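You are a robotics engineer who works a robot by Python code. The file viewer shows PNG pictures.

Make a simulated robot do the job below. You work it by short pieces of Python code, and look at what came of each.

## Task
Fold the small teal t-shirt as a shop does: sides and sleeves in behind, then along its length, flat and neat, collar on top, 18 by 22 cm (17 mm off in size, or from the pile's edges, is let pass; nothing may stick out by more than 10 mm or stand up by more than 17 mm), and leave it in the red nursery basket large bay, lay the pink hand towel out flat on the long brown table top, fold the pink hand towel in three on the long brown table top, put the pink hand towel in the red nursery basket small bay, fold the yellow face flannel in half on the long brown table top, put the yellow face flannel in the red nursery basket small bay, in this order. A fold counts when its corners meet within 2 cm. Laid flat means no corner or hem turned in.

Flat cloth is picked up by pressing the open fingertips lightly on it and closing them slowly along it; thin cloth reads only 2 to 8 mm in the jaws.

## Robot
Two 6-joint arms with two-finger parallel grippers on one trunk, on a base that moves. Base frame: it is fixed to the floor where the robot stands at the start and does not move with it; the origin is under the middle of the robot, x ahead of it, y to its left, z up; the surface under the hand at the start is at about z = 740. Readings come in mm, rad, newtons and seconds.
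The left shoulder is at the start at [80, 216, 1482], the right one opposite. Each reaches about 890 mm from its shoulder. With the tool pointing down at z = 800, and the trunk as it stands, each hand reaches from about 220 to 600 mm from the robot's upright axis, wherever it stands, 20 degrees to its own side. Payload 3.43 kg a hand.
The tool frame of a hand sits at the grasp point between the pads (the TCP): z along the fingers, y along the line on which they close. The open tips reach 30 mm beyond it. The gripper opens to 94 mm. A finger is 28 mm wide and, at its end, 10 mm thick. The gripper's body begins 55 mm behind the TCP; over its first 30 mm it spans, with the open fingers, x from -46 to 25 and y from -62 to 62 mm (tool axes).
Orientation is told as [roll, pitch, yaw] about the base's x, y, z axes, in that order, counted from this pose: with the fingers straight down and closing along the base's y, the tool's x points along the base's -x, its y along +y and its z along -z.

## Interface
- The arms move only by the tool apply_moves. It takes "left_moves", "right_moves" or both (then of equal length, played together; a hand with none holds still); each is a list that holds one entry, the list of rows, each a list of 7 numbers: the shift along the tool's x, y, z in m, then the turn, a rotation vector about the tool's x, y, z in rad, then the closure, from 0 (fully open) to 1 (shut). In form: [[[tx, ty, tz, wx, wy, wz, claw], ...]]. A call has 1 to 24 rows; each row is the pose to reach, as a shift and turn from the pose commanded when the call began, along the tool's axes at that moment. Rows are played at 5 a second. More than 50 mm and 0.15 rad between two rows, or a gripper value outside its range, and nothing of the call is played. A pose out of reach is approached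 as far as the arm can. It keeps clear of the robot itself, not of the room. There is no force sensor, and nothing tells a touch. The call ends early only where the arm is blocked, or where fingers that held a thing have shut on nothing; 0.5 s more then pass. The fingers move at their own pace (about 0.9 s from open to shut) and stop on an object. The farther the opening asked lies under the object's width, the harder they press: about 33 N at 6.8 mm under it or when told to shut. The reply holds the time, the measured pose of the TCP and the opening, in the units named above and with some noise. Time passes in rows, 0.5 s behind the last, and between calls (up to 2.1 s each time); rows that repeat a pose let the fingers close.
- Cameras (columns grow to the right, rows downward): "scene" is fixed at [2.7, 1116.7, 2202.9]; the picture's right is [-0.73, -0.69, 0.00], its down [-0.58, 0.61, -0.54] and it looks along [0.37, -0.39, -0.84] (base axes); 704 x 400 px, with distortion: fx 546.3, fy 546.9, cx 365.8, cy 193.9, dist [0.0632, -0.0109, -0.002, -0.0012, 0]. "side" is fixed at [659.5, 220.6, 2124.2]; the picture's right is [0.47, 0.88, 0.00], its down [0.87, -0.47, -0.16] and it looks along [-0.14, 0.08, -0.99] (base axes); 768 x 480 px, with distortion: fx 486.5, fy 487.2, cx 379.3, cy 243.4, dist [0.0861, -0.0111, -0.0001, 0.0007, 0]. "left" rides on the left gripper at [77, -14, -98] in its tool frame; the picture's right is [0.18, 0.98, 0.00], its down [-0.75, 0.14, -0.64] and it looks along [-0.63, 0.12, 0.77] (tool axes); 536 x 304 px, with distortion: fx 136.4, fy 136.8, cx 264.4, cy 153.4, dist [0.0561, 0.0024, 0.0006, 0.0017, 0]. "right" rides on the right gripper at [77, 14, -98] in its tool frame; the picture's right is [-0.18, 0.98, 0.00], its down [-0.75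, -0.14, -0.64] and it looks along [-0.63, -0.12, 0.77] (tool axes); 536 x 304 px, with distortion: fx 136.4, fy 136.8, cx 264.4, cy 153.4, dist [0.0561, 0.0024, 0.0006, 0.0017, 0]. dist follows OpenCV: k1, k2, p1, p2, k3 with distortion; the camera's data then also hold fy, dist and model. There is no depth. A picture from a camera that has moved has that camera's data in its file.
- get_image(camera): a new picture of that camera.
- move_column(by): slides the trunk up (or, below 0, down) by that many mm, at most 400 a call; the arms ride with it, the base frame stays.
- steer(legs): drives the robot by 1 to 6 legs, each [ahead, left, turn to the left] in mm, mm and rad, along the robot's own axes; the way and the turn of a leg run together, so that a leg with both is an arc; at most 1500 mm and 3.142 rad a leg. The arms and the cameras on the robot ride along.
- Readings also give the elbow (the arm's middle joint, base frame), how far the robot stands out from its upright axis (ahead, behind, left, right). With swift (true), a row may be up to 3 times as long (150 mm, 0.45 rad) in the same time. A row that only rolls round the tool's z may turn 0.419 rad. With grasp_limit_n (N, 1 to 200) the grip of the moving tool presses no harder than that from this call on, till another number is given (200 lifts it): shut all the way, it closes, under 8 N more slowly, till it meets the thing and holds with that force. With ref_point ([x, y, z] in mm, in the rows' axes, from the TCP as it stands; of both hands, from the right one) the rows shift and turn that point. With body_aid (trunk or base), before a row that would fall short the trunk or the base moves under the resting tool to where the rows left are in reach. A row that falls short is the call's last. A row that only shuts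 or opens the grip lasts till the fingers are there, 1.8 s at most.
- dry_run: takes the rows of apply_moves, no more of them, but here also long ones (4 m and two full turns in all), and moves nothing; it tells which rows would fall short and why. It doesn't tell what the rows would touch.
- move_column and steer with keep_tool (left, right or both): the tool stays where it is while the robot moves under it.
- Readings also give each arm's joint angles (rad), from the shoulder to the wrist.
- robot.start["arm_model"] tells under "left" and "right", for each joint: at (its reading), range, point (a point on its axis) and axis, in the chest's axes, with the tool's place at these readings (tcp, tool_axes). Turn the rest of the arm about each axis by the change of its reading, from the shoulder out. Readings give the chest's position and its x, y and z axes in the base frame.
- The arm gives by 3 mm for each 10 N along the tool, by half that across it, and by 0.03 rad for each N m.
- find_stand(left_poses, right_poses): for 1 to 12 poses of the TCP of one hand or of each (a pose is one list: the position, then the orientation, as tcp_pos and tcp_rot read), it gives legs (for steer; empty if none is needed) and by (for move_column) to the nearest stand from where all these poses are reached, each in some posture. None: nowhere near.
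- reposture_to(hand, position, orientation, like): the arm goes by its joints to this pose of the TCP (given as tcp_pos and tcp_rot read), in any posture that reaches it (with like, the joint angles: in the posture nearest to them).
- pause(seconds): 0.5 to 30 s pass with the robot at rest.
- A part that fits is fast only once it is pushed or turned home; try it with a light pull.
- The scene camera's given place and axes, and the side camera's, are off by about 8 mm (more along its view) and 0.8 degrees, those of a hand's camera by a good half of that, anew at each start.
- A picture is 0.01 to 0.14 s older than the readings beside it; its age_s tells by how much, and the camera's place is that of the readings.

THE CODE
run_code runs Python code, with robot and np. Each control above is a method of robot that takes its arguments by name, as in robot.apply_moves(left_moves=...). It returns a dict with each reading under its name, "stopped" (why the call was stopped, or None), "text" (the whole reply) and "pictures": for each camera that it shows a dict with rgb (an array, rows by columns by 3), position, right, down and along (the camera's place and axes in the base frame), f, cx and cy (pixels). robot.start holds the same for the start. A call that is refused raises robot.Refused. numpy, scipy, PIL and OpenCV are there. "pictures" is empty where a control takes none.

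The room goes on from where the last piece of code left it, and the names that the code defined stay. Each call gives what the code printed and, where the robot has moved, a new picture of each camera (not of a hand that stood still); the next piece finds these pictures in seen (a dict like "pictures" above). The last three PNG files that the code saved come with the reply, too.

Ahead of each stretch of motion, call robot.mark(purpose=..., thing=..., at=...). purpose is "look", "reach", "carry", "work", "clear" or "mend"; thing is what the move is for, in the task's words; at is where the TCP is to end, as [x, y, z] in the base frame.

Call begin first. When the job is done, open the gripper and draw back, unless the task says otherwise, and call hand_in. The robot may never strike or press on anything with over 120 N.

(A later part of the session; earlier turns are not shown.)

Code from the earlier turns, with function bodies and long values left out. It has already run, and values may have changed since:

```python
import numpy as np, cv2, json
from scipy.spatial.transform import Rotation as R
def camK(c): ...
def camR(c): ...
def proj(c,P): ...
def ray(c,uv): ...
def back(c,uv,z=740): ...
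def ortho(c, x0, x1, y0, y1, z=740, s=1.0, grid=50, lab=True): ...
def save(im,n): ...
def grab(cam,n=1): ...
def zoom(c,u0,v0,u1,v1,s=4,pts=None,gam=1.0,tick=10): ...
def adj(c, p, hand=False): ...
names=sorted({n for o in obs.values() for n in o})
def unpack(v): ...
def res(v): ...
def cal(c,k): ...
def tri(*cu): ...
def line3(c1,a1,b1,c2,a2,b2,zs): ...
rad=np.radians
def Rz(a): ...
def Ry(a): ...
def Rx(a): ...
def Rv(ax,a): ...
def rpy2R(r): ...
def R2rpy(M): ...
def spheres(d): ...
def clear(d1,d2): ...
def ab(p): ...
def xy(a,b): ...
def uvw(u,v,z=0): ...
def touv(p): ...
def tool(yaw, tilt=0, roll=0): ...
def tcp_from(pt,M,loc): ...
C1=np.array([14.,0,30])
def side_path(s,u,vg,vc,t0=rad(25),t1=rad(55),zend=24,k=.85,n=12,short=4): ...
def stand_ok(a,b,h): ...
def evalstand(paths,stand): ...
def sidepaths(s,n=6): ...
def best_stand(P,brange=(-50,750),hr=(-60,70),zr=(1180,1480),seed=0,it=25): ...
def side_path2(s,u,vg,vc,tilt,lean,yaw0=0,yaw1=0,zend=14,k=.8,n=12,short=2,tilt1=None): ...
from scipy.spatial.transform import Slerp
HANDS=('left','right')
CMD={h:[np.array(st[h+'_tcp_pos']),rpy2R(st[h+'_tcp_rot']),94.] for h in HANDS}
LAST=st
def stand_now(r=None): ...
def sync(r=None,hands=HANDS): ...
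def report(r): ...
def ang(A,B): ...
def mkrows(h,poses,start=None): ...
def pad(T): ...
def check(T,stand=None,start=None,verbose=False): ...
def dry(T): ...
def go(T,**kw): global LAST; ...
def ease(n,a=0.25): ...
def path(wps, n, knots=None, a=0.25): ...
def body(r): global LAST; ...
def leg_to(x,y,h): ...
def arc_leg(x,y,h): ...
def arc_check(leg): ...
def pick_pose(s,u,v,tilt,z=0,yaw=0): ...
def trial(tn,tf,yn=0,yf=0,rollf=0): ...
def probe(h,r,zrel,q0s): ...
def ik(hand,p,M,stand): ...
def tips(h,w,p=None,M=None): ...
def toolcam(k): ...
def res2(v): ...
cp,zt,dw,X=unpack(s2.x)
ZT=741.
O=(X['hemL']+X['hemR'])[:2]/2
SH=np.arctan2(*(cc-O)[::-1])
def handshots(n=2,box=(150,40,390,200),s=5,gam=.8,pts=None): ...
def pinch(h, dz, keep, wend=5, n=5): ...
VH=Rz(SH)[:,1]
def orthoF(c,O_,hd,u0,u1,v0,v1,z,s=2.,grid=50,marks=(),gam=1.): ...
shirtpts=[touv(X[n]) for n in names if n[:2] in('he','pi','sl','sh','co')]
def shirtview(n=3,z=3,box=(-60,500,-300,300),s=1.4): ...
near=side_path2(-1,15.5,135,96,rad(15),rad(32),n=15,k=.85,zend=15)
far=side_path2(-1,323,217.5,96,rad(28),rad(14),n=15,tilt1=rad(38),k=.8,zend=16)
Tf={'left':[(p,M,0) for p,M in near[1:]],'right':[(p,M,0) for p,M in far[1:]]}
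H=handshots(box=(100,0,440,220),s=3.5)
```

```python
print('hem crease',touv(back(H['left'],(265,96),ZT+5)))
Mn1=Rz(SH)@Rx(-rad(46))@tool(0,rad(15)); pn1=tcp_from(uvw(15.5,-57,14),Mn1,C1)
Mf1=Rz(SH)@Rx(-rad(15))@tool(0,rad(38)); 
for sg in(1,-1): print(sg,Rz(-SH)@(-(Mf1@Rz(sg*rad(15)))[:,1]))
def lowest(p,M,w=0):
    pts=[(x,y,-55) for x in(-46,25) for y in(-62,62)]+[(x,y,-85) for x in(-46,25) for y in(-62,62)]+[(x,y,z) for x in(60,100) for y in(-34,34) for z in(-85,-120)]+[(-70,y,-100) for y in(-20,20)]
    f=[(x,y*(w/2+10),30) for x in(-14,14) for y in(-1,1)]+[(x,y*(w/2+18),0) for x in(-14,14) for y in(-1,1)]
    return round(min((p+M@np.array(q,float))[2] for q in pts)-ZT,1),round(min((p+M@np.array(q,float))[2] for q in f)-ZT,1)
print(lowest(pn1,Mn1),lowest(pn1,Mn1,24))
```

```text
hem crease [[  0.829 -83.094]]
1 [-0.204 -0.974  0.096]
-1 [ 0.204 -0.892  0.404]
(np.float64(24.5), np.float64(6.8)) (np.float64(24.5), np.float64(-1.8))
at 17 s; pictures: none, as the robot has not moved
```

```python
Mn1=Rz(SH)@Rx(-rad(42))@tool(0,rad(15)); pn1=tcp_from(uvw(15.5,-58,15),Mn1,C1)
Mf1=Rz(SH)@Rx(-rad(15))@tool(0,rad(38))@Rz(-rad(12)); pf1=tcp_from(uvw(323,22,17),Mf1,C1)
def release(p,M,keep_sign,w=26,n=3):
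    # keep_sign: +1 keeps the finger on tool +y still
    return [(p-keep_sign*M[:,1]*wi/2,M,wi+2) for wi in np.linspace(0,w,n+1)[1:]]
TL=path([tuple(CMD['left']),(pn1,Mn1,0)],5); mid=Tf['right'][13]
TR=path([tuple(CMD['right']),(pf1*.5+CMD['right'][0]*.5+VH*4+[0,0,2],Slerp([0,1],R.from_matrix([CMD['right'][1],Mf1]))(.5).as_matrix(),0),(pf1,Mf1,0)],5)
T={'left':TL+release(pn1,Mn1,1),'right':TR+release(pf1,Mf1,1,w=30)}
check(T); dry(T)
robot.mark(purpose='work',thing='small teal t-shirt',at=[float(v) for v in pf1])
r=go(T)
H=handshots(box=(100,0,440,220),s=3.5); F=shirtview()
```

```text
rows 8 margin {'left': 0.47, 'right': 0.08} clear 69 step 12.4 0.067
every row is in reach
t 19.4 stopped None stand [ 136.6     17.1      0.744 1321.7  ]
  left [400.3 267.  789.1] err [0.  0.5 0.2] [-0.006 -0.001  0.002] w 27.7 q [-0.223, -0.131, 0.0, 1.751, 0.77, -1.534, -0.171]
  right [672.1 400.6 794.2] err [-0.5 -0.1  0.3] [-0.    -0.001 -0.001] w 31.6 q [-0.449, 0.579, 0.0, 0.827, -0.712, -1.253, 0.831]
at 20 s; pictures: scene, right, left, side, a.png, b.png, c.png
```

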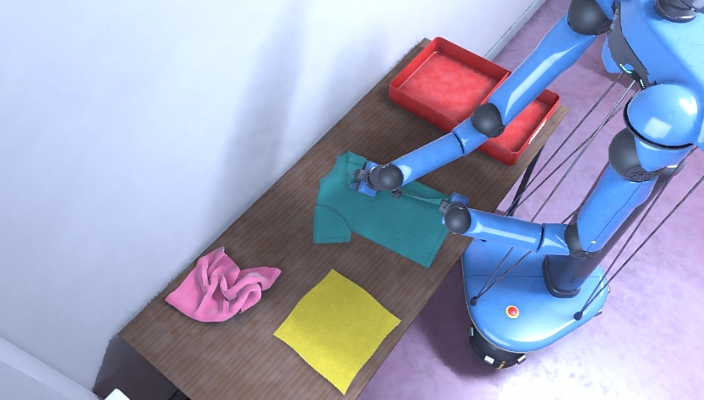

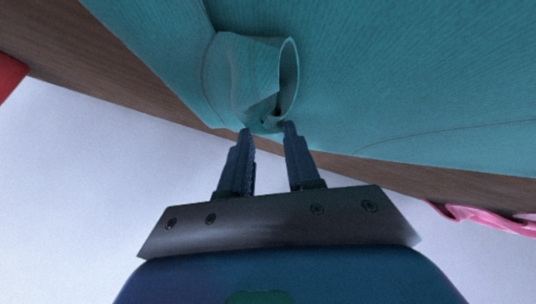

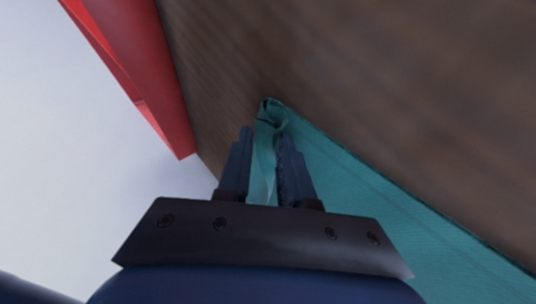

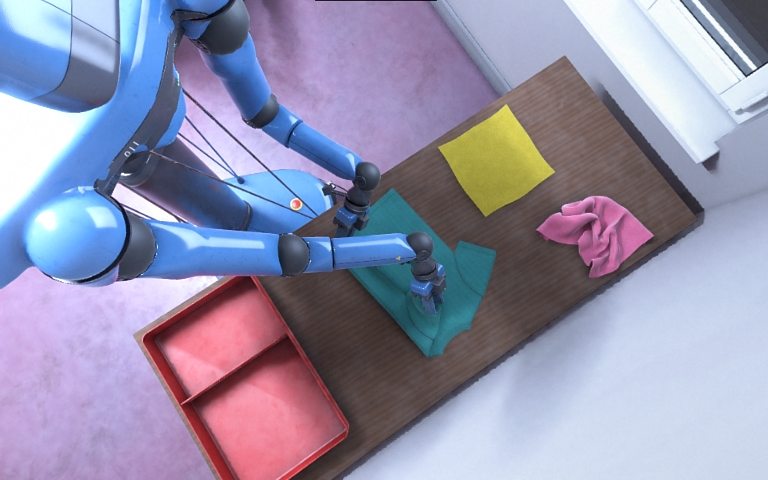

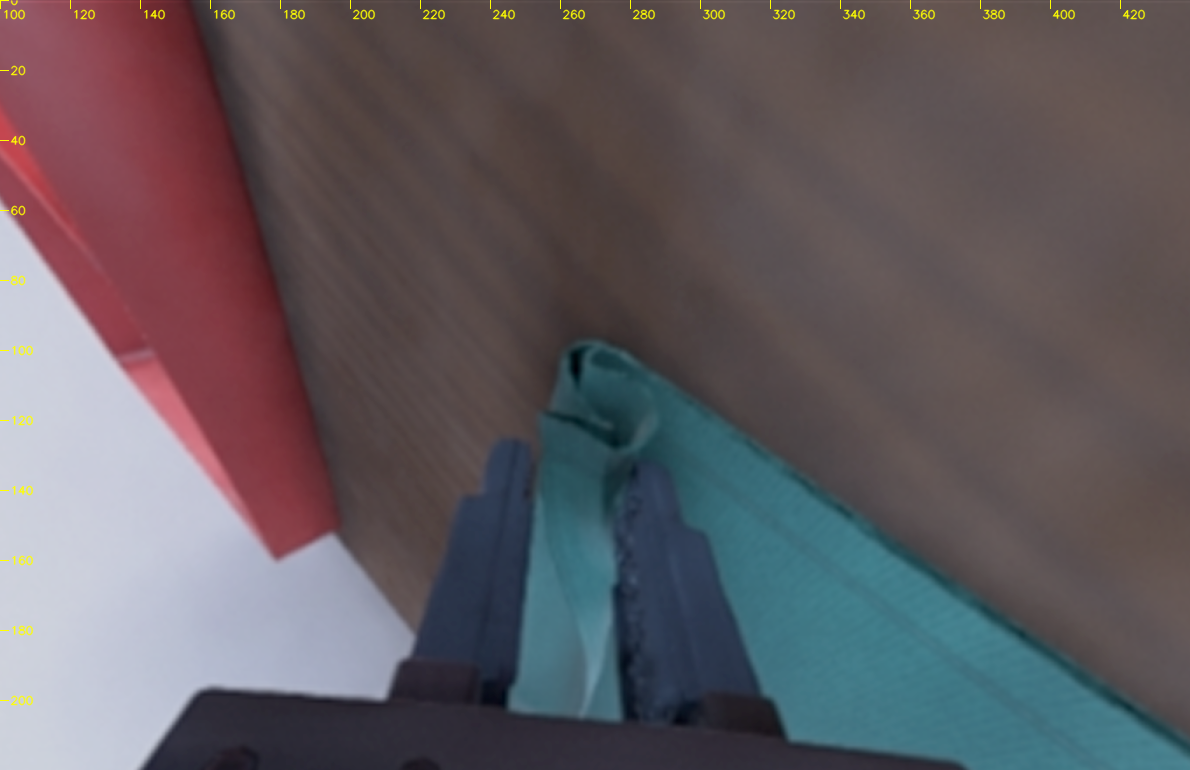

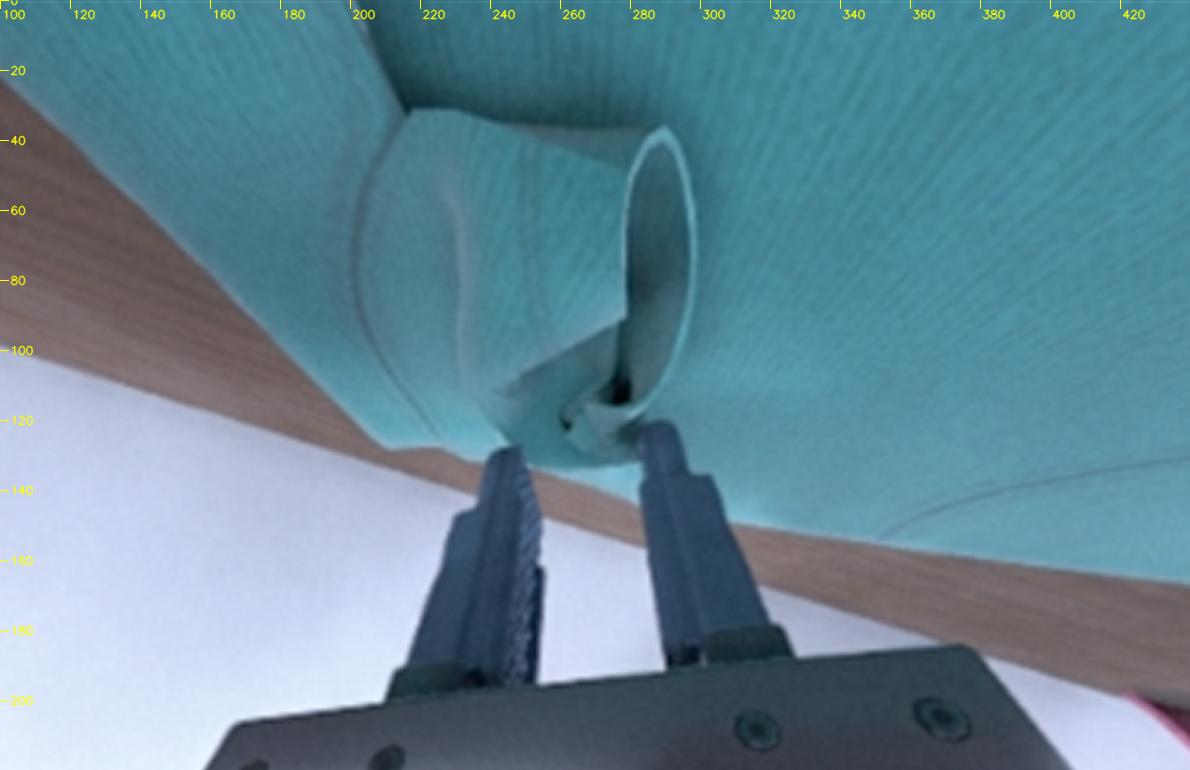

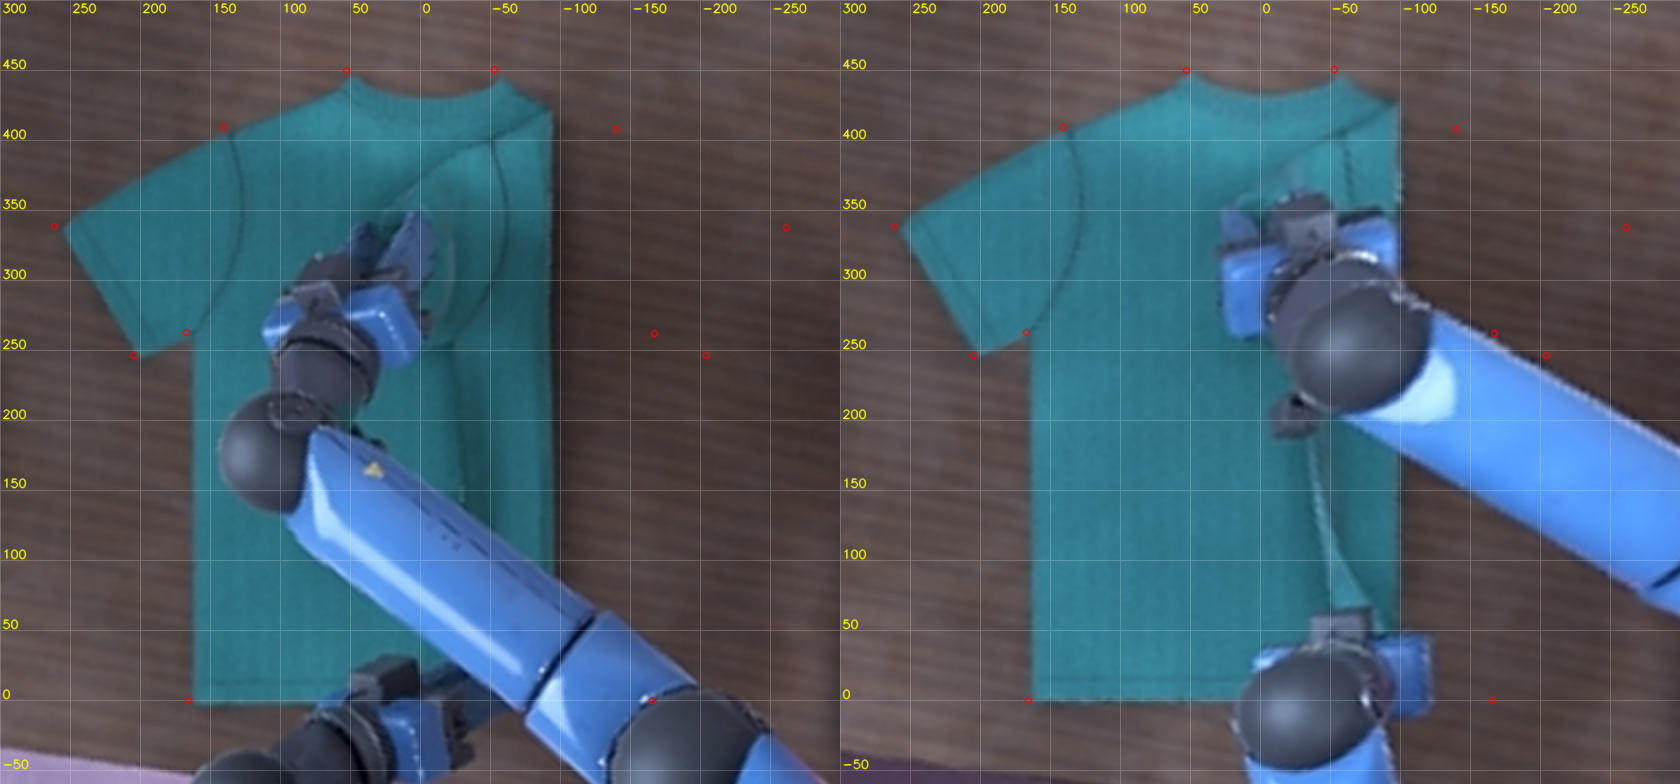

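```python
def at_finger(pt,M,w,side):  # put the pad corner of the finger on tool side*y at pt
    return tcp_from(pt,M,[14,side*w/2,30])
def MM(lean,tilt,roll=0,s=-1): return Rz(SH)@Rx(s*rad(lean))@tool(0,rad(tilt))@Rz(s*rad(roll))
wl,wr=28,32
Ma,Mb=MM(14,15),MM(0,15)
TL=path([tuple(CMD['left']),(at_finger(uvw(15,-62,21),Ma,wl,-1),Ma,wl),(at_finger(uvw(15,-35,14),Mb,wl,-1),Mb,wl),(at_finger(uvw(15,-8,15),Mb,wl,-1),Mb,wl),(at_finger(uvw(15,10,55),Mb,wl,-1),Mb,wl)],13)
Ma,Mb=MM(3,38,3),MM(-3,38)
TR=path([tuple(CMD['right']),(at_finger(uvw(322,15,19),Ma,wr,-1),Ma,wr),(at_finger(uvw(322,45,14),Mb,wr,-1),Mb,wr),(at_finger(uvw(322,75,15),Mb,wr,-1),Mb,wr),(at_finger(uvw(310,85,65),Mb,wr,-1),Mb,wr)],13)
T={'left':TL,'right':TR}; check(T); dry(T)
print([lowest(*x)[1] for x in TL],[lowest(*x)[1] for x in TR])
```

```text
rows 13 margin {'left': 0.36, 'right': 0.08} clear 31 step 24.1 0.084
every row is in reach
[np.float64(7.8), np.float64(8.1), np.float64(8.6), np.float64(9.2), np.float64(10.0), np.float64(11.0), np.float64(12.2), np.float64(12.6), np.float64(13.2), np.float64(14.2), np.float64(19.8), np.float64(39.6), np.float64(55.0)] [np.float64(13.1), np.float64(13.5), np.float64(14.0), np.float64(14.4), np.float64(14.9), np.float64(15.4), np.float64(15.5), np.float64(13.9), np.float64(13.8), np.float64(16.1), np.float64(32.4), np.float64(51.7), np.float64(64.5)]
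at 20 s; pictures: scene, side
```

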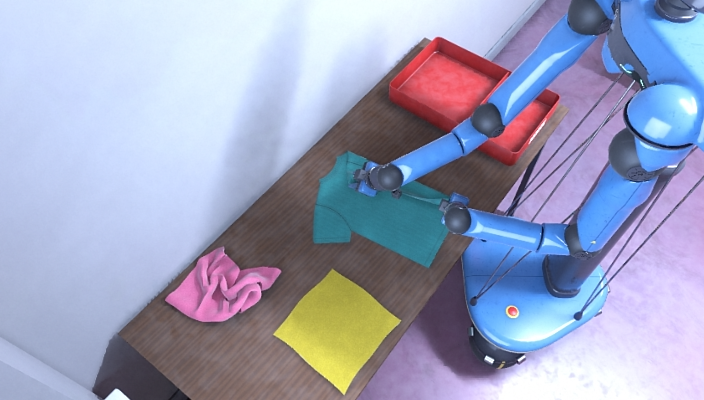

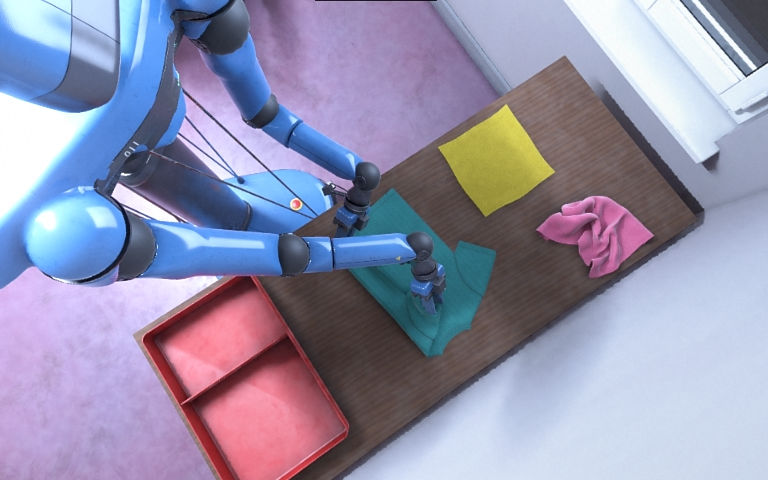

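```python
robot.mark(purpose='work',thing='small teal t-shirt',at=[float(v) for v in TR[9][0]])
r=go({'left':TL[:10],'right':TR[:10]})
H=handshots(box=(100,0,440,220),s=3.5); F=shirtview()
```

```text
t 22.1 stopped None stand [ 136.7     16.7      0.744 1321.7  ]
  left [391.3 301.4 787.5] err [ 0.1  0.2 -0.3] [-0.002 -0.001  0.002] w 27.7 q [-0.543, -0.162, 0.0, 1.936, -0.009, -1.511, 0.042]
  right [650.6 469.4 790.7] err [-0.3 -0.1 -0. ] [-0.007 -0.    -0.002] w 31.6 q [-0.48, 0.66, 0.0, 0.691, -0.623, -1.007, 1.248]
at 22 s; pictures: scene, right, left, side, a.png, b.png, c.png
```

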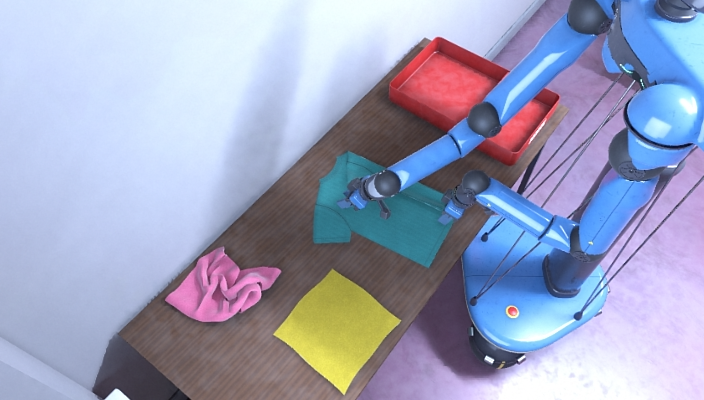

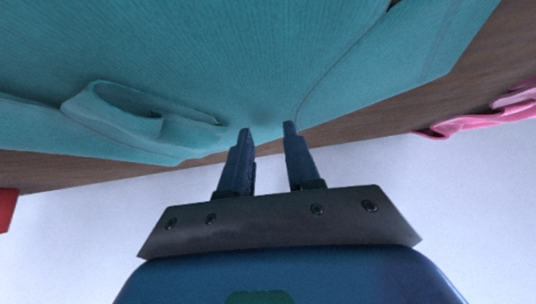

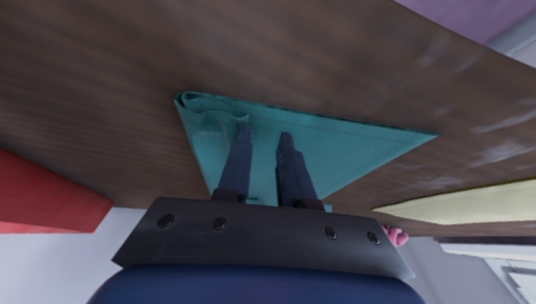

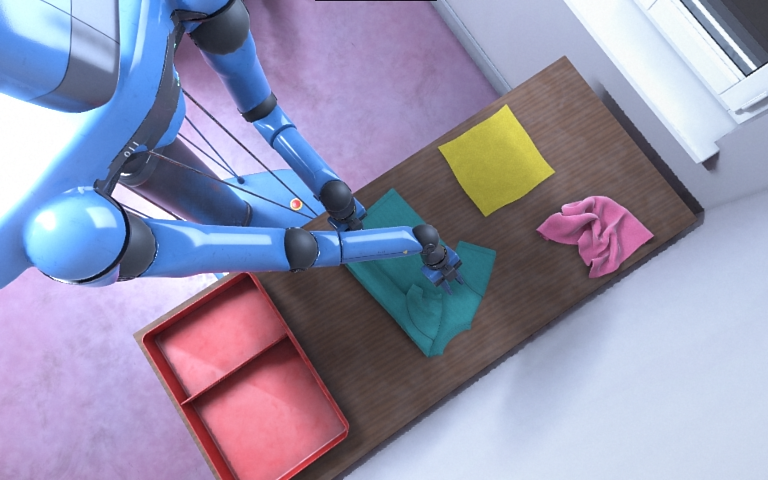

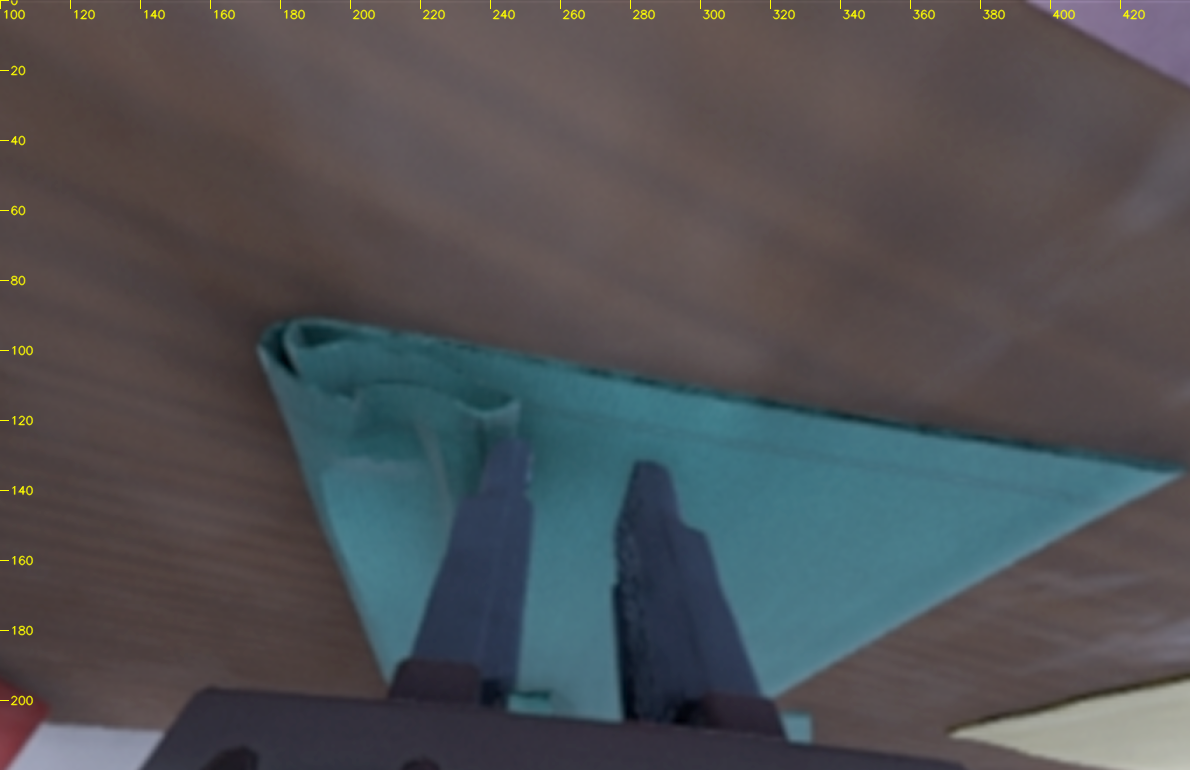

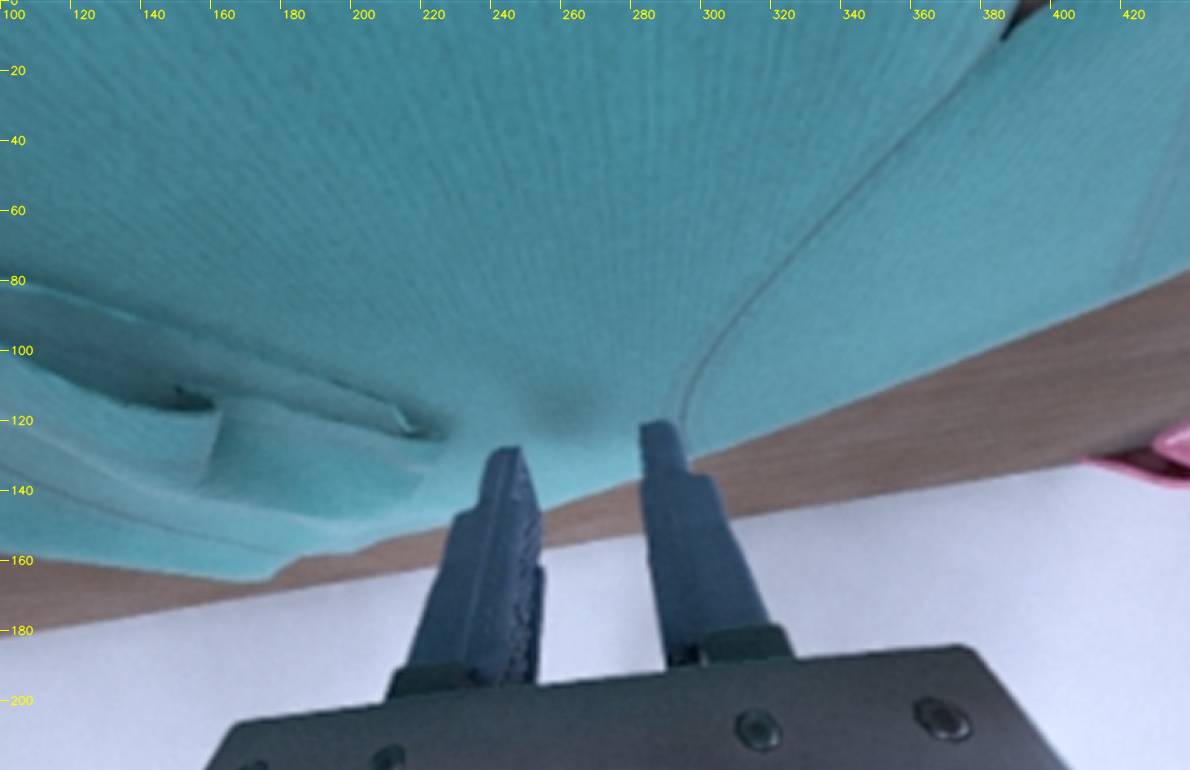

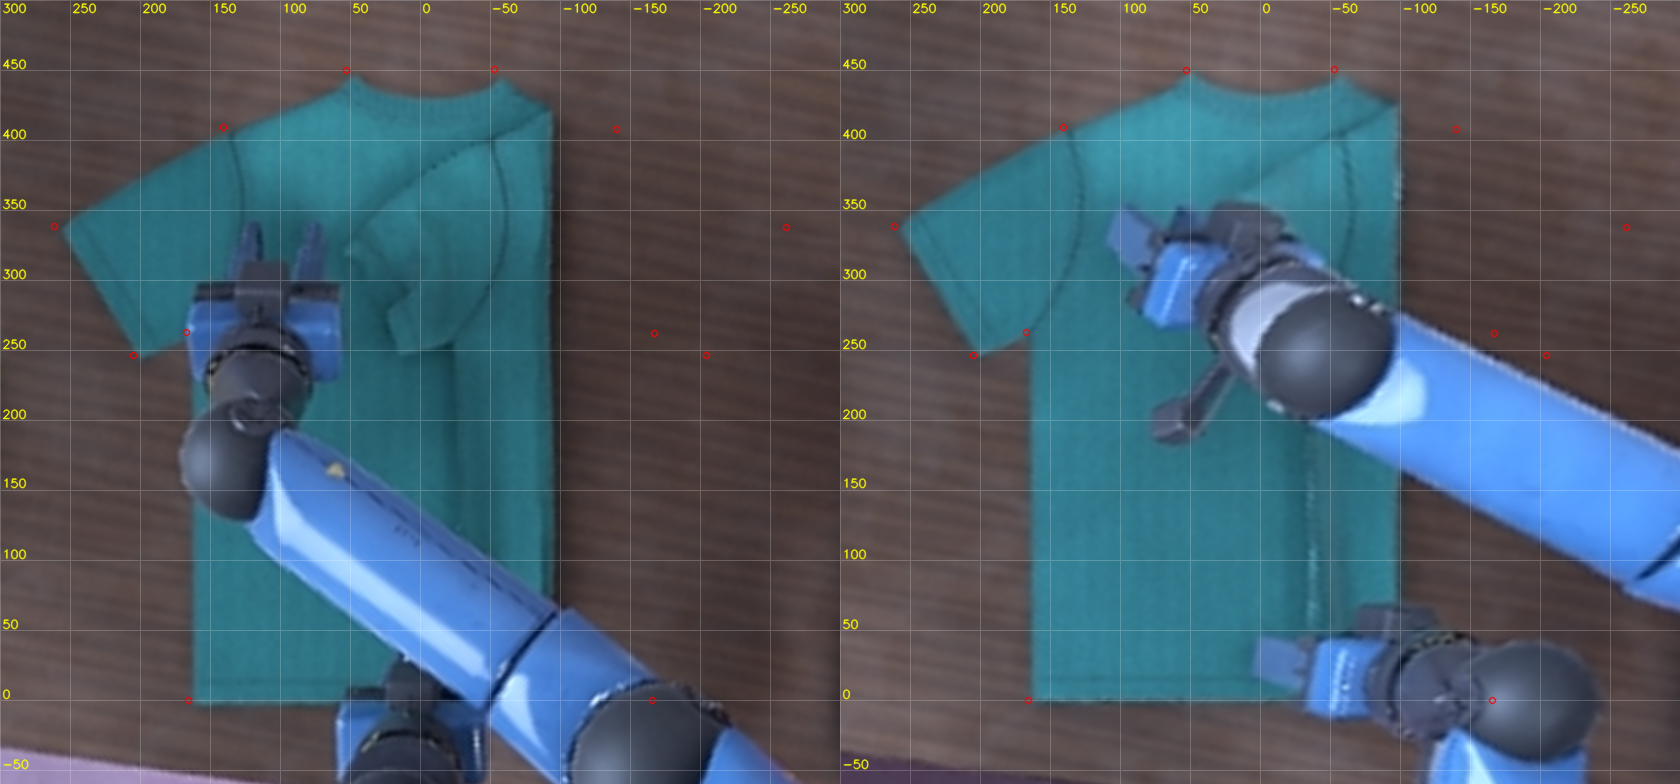

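```python
c=H['right']
def enh(im,k=2.5):
    g=im.astype(float); m=cv2.GaussianBlur(g,(0,0),40); return np.clip(m+(g-m)*k,0,255).astype(np.uint8)
save(enh(zoom(c,30,50,260,190,6.5)),'a.png')
save(enh(np.hstack([orthoF(F[k],O,SH,200,460,-120,120,ZT+8,s=3.3,grid=20) for k in F]),2),'b.png')
```

```text
at 22 s; pictures: a.png, b.png
```

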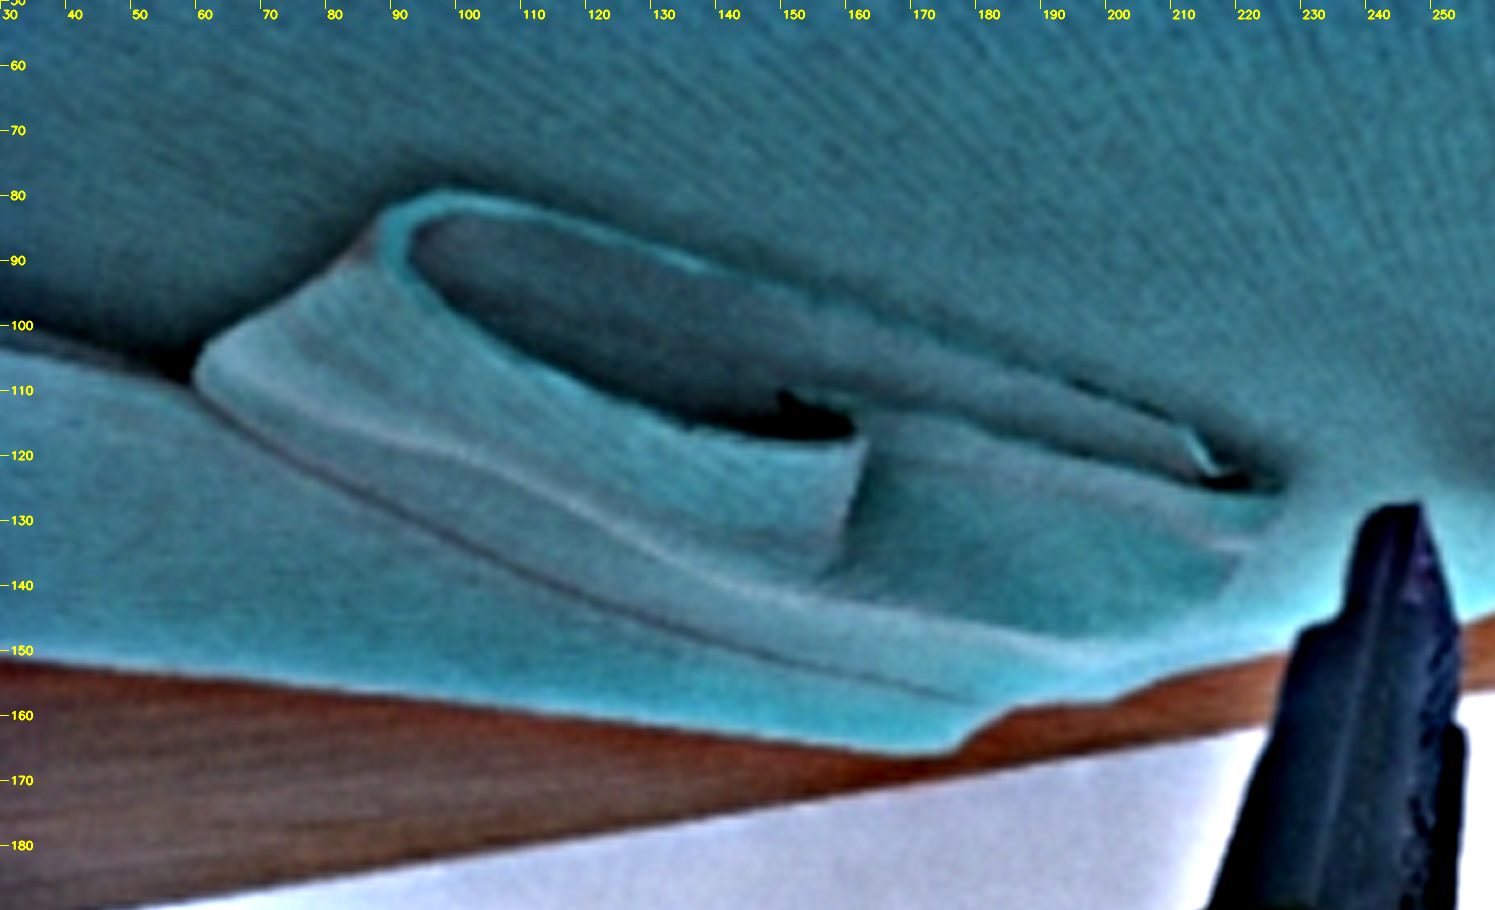

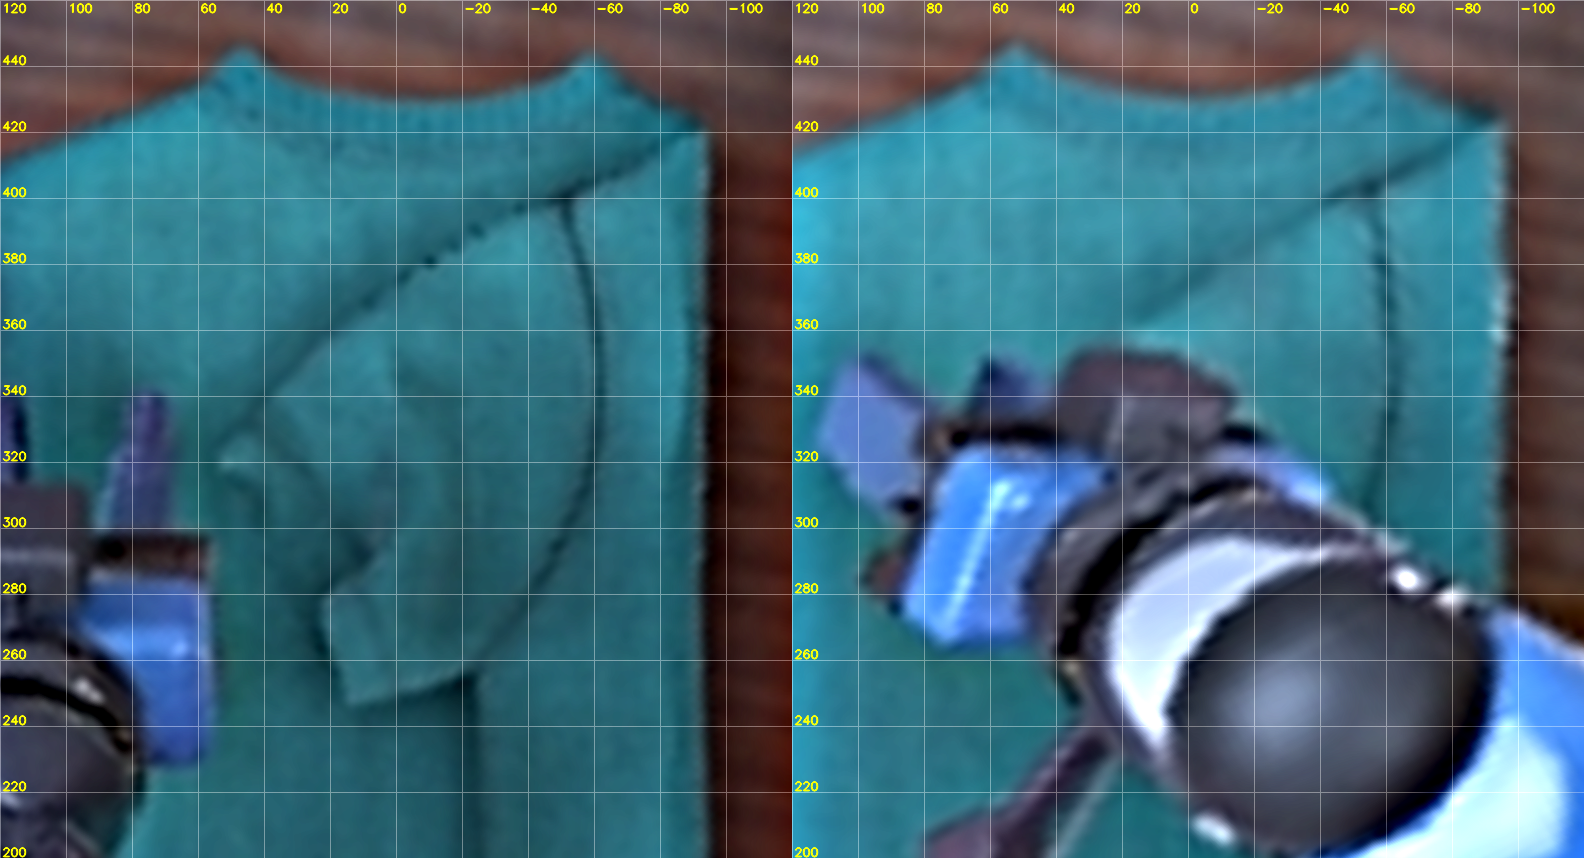

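```python
c=H['right']
for z in(4,8,12): print(z,touv(back(c,[(227,125.5),(213,116),(222,134),(162,117),(96,80)],ZT+z)).round().tolist())
def sidepx(F,k,u,v,z): return proj(F[k],uvw(u,v,z))
for nm,uvR,uvS in(('tip',(227,125.5),(320,54)),('pleat',(162,117),(277,23)),('inner',(90,85),(247,14))):
    x,e=tri((c,uvR),(F['side'],sidepx(F,'side',*uvS,8))); print(nm,touv(x).round(),round(x[2]-ZT,1),e)
save(enh(orthoF(c,O,SH,220,400,-60,100,ZT+7,s=5,grid=20),2),'a.png')
```

```text
4 [[335.0, 48.0], [310.0, 45.0], [354.0, 32.0], [295.0, 6.0], [253.0, 9.0]]
8 [[327.0, 51.0], [304.0, 48.0], [345.0, 36.0], [289.0, 11.0], [250.0, 14.0]]
12 [[319.0, 54.0], [297.0, 51.0], [337.0, 40.0], [284.0, 17.0], [246.0, 19.0]]
tip [320.  54.] 11.6 [0.1, 0.1]
pleat [277.  22.] 16.4 [0.5, 0.5]
inner [247.  14.] 12.5 [0.4, 0.4]
at 22 s; pictures: a.png
```

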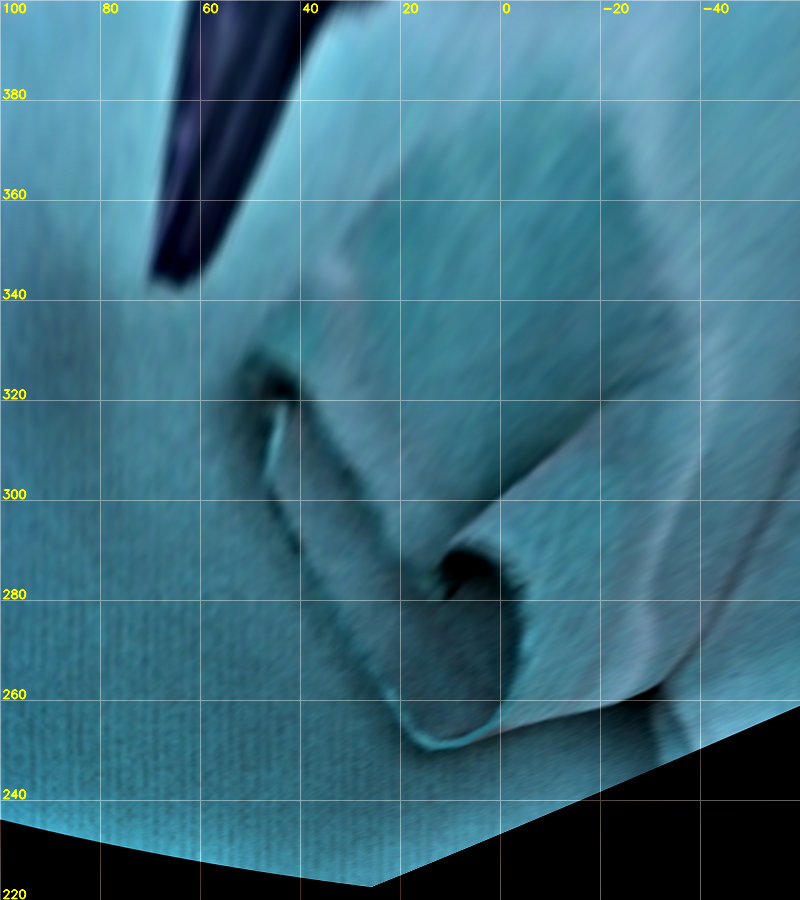

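```python
Mb=MM(-10,34)
f=lambda u,v,z:(at_finger(uvw(u,v,z),Mb,wr,-1),Mb,wr)
TR=path([tuple(CMD['right']),f(323,60,30),f(324,41,22),f(325,41,4.5)],7,a=.3)+path([f(325,41,4.5),f(346,60,4)],5,a=.3)+path([f(346,60,4),f(346,64,40)],3)
Ml=MM(0,15)
TL=path([tuple(CMD['left']),(at_finger(uvw(12,5,50),Ml,wl,-1),Ml,wl),(at_finger(uvw(0,60,90),Ml,wl,-1),Ml,wl)],8)
T={'left':TL,'right':TR}; check(T); dry(T)
robot.mark(purpose='mend',thing='small teal t-shirt',at=[float(v) for v in TR[-1][0]])
r=go(T)
H=handshots(box=(60,0,400,220),s=3.5); F=shirtview()
```

```text
rows 15 margin {'left': 0.24, 'right': 0.11} clear 42 step 16.8 0.043
every row is in reach
t 25.7 stopped None stand [ 136.6     17.1      0.744 1321.7  ]
  left [356.6 379.3 863.7] err [0.  0.2 0.1] [-0.002 -0.001  0.002] w 27.7 q [-0.253, -0.136, 0.0, 2.154, 0.066, -1.765, -0.227]
  right [681.9 459.  816.5] err [-0.  -0.3  0.5] [-0.001  0.003 -0.003] w 31.6 q [-0.377, 0.579, 0.0, 0.935, -0.403, -1.035, 1.058]
at 26 s; pictures: scene, right, left, side, a.png, b.png, c.png
```

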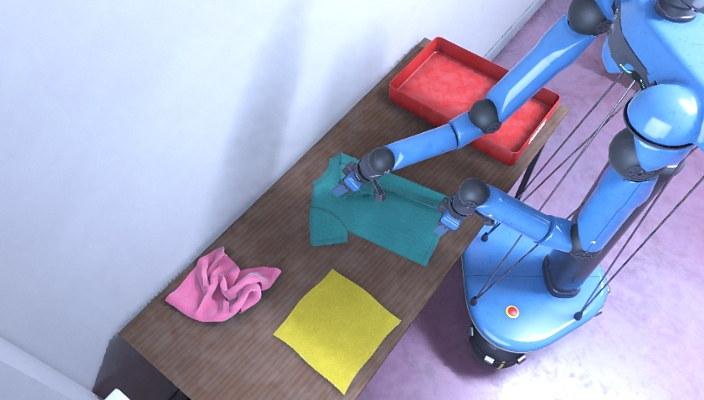

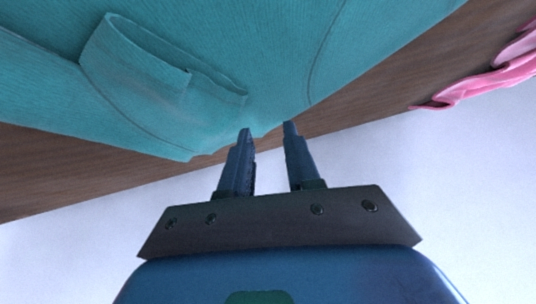

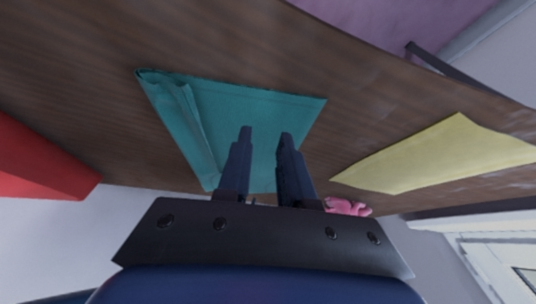

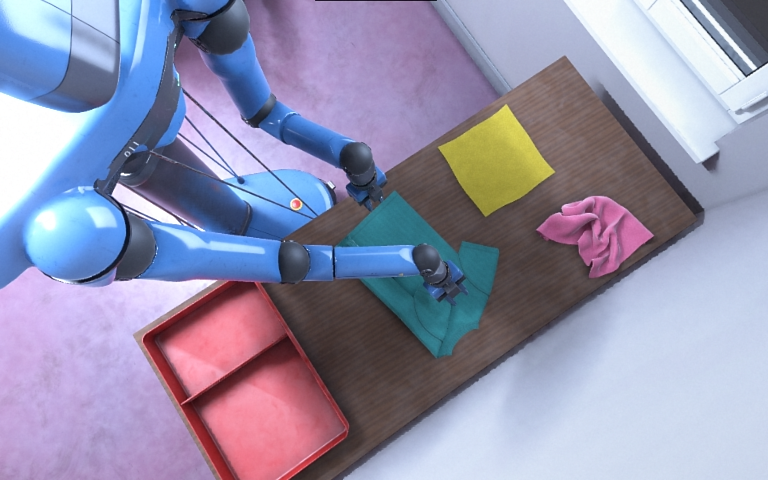

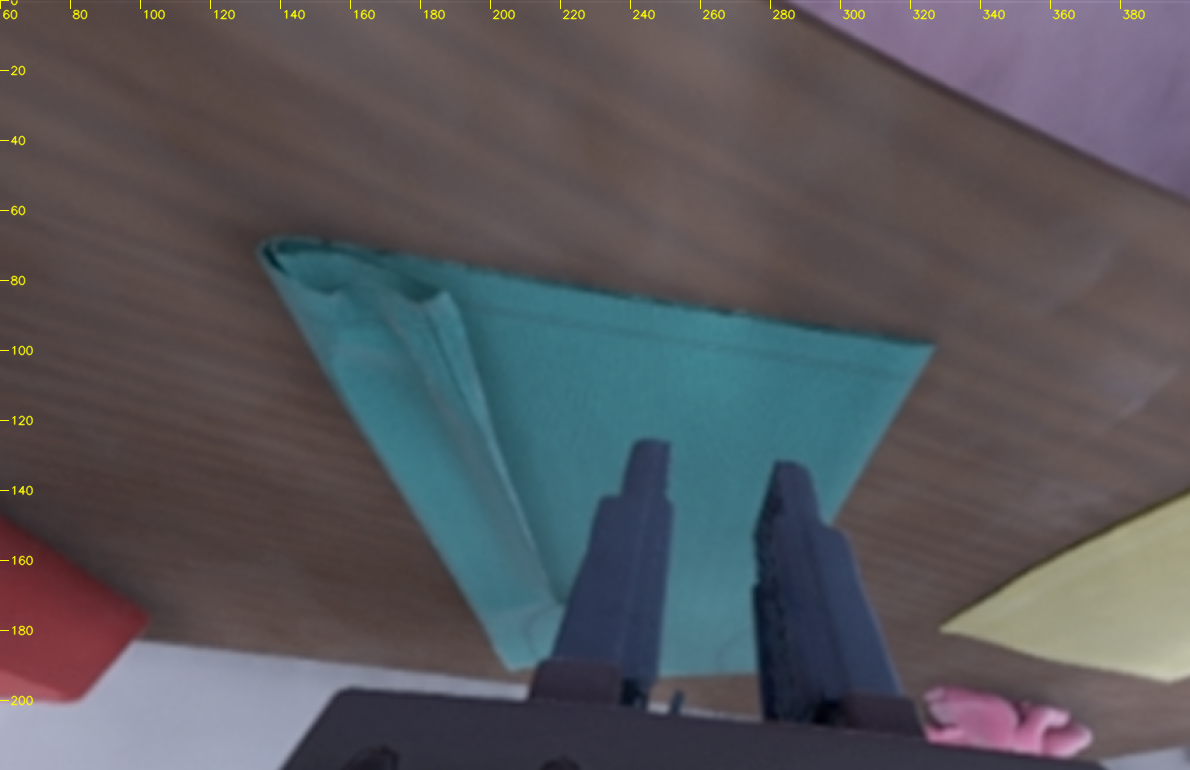

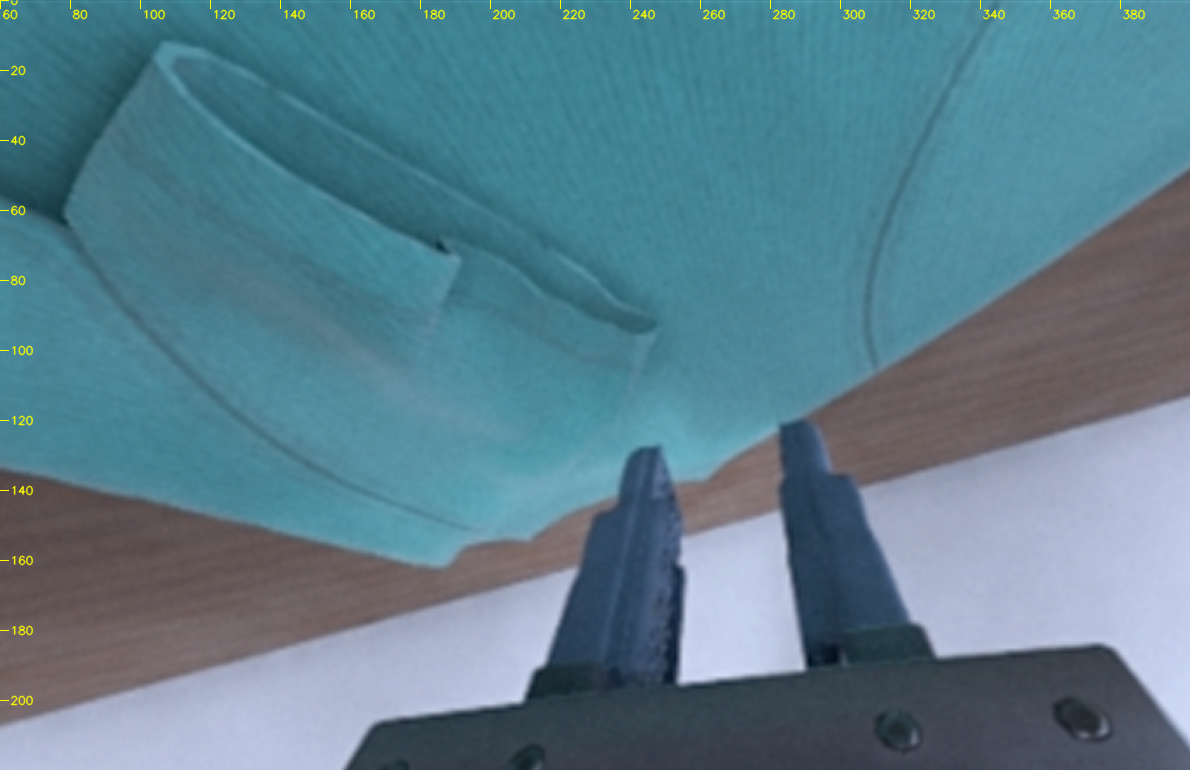

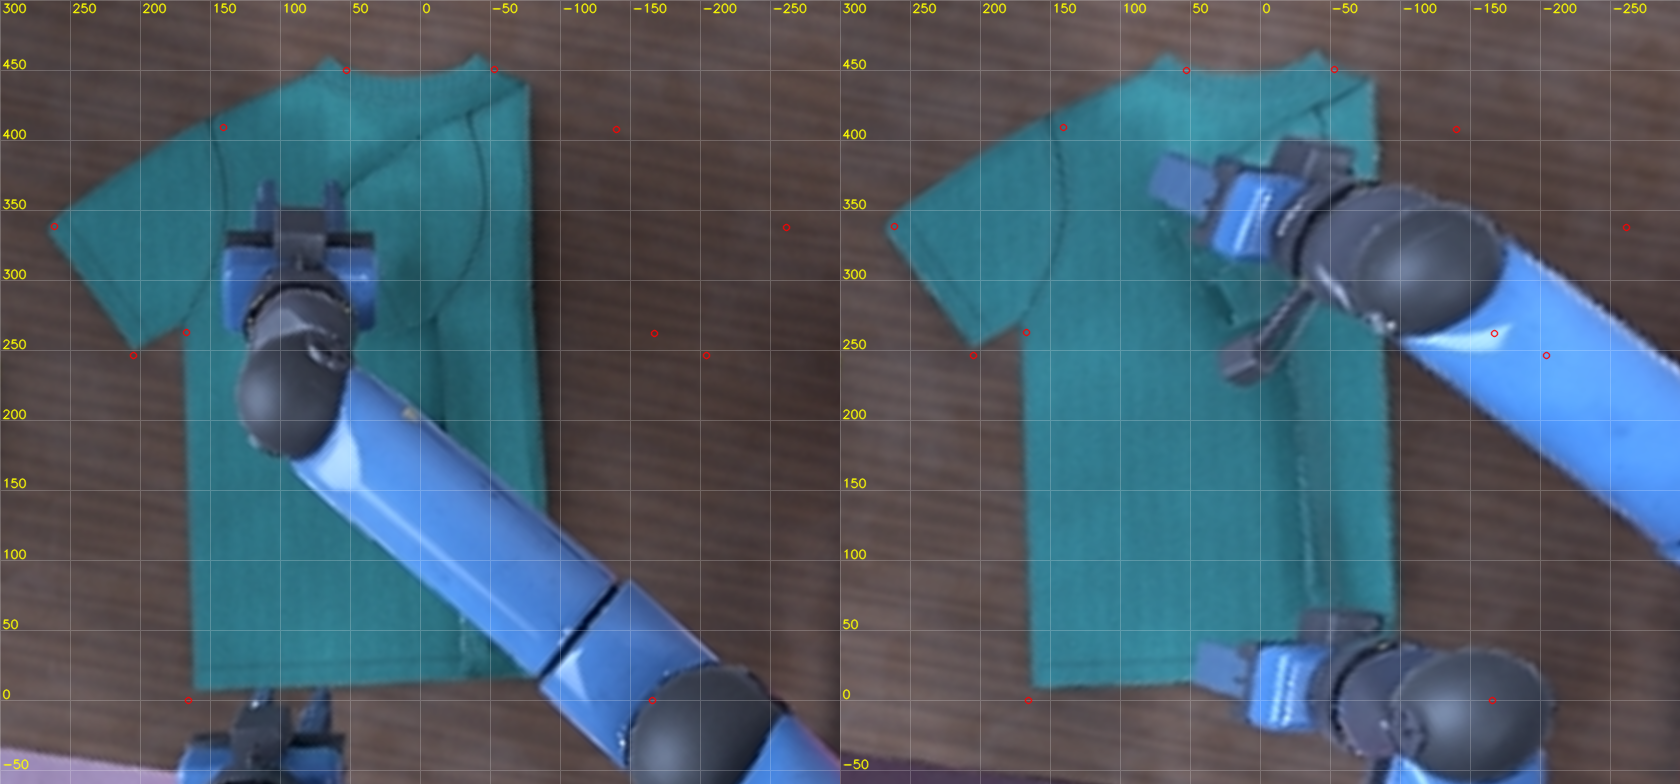

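```python
TEMPL={n:touv(X[n]) for n in names if n[:2] in('he','pi','sl','sh','co')}
def fit_frame(meas):
    A=np.array([TEMPL[n] for n in meas]); B=np.array([uvw(*meas[n])[:2] for n in meas])
    a,b=A-A.mean(0),B-B.mean(0); th=np.arctan2((a[:,0]*b[:,1]-a[:,1]*b[:,0]).sum(),(a*b).sum())
    Rm=Rz(th)[:2,:2]; o=B.mean(0)-Rm@A.mean(0); print('res',(A@Rm.T+o-B).round(1).tolist()); return o,th
px=lambda x,y,off=0:(500-y/1.4,300-(x-off)/1.4)
m1=dict(hemL=px(195,690),pitL=px(183,322),slLi=px(135,351),slLo=px(47,226),shL=px(211,118),coL=px(329,56),coR=px(478,53))
m2=dict(hemL=px(1032,688,840),pitL=px(1020,320,840),slLi=px(973,348,840),slLo=px(885,223,840),shL=px(1049,115,840),coL=px(1165,53,840),coR=px(1316,50,840))
O,SH=fit_frame({n:(np.array(m1[n])+m2[n])/2 for n in m1}); print(O,np.degrees(SH)); VH=Rz(SH)[:,1]; UH=Rz(SH)[:,0]
shirtpts=list(TEMPL.values())
for lf,ln in((35,45),(45,50)):
    near=side_path2(1,15,137,92,rad(15),rad(ln),n=4); far=side_path2(1,326,225,92,rad(22),rad(lf),n=4,tilt1=rad(30))
    near=[pick_pose(1,15,147,rad(15),0)]+near+[pick_pose(1,15,-15,rad(15),14)]; far=[pick_pose(1,326,236,rad(22),0)]+far+[pick_pose(1,330,-100,rad(30),14)]
    P={'left':far,'right':near}
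    print(lf,ln,best_stand(P,brange=(350,750),hr=(-60,0),zr=(1321,1323),it=30), best_stand(P,brange=(350,750),hr=(-60,0),zr=(1250,1400),it=30))
F=shirtview()
```

```text
res [[-1.0, -2.4], [-1.4, 0.2], [0.2, 3.9], [1.0, 1.5], [-0.7, 0.1], [-0.3, -2.4], [2.1, -0.9]]
[382.352 303.27 ] 15.977745903105763
35 45 (np.float64(-3.0), array([ 150.,  602.,  -59., 1321.]), array([-0.01, 84.86])) (np.float64(8.6), array([ 136.,  576.,  -50., 1279.]), array([ 0.03, 75.35]))
45 50 (np.float64(-24.7), array([ 158.,  574.,  -60., 1321.]), array([-0.08, 78.46])) (np.float64(-10.5), array([ 141.,  559.,  -51., 1267.]), array([-0.03, 68.67]))
at 26 s; pictures: c.png
```

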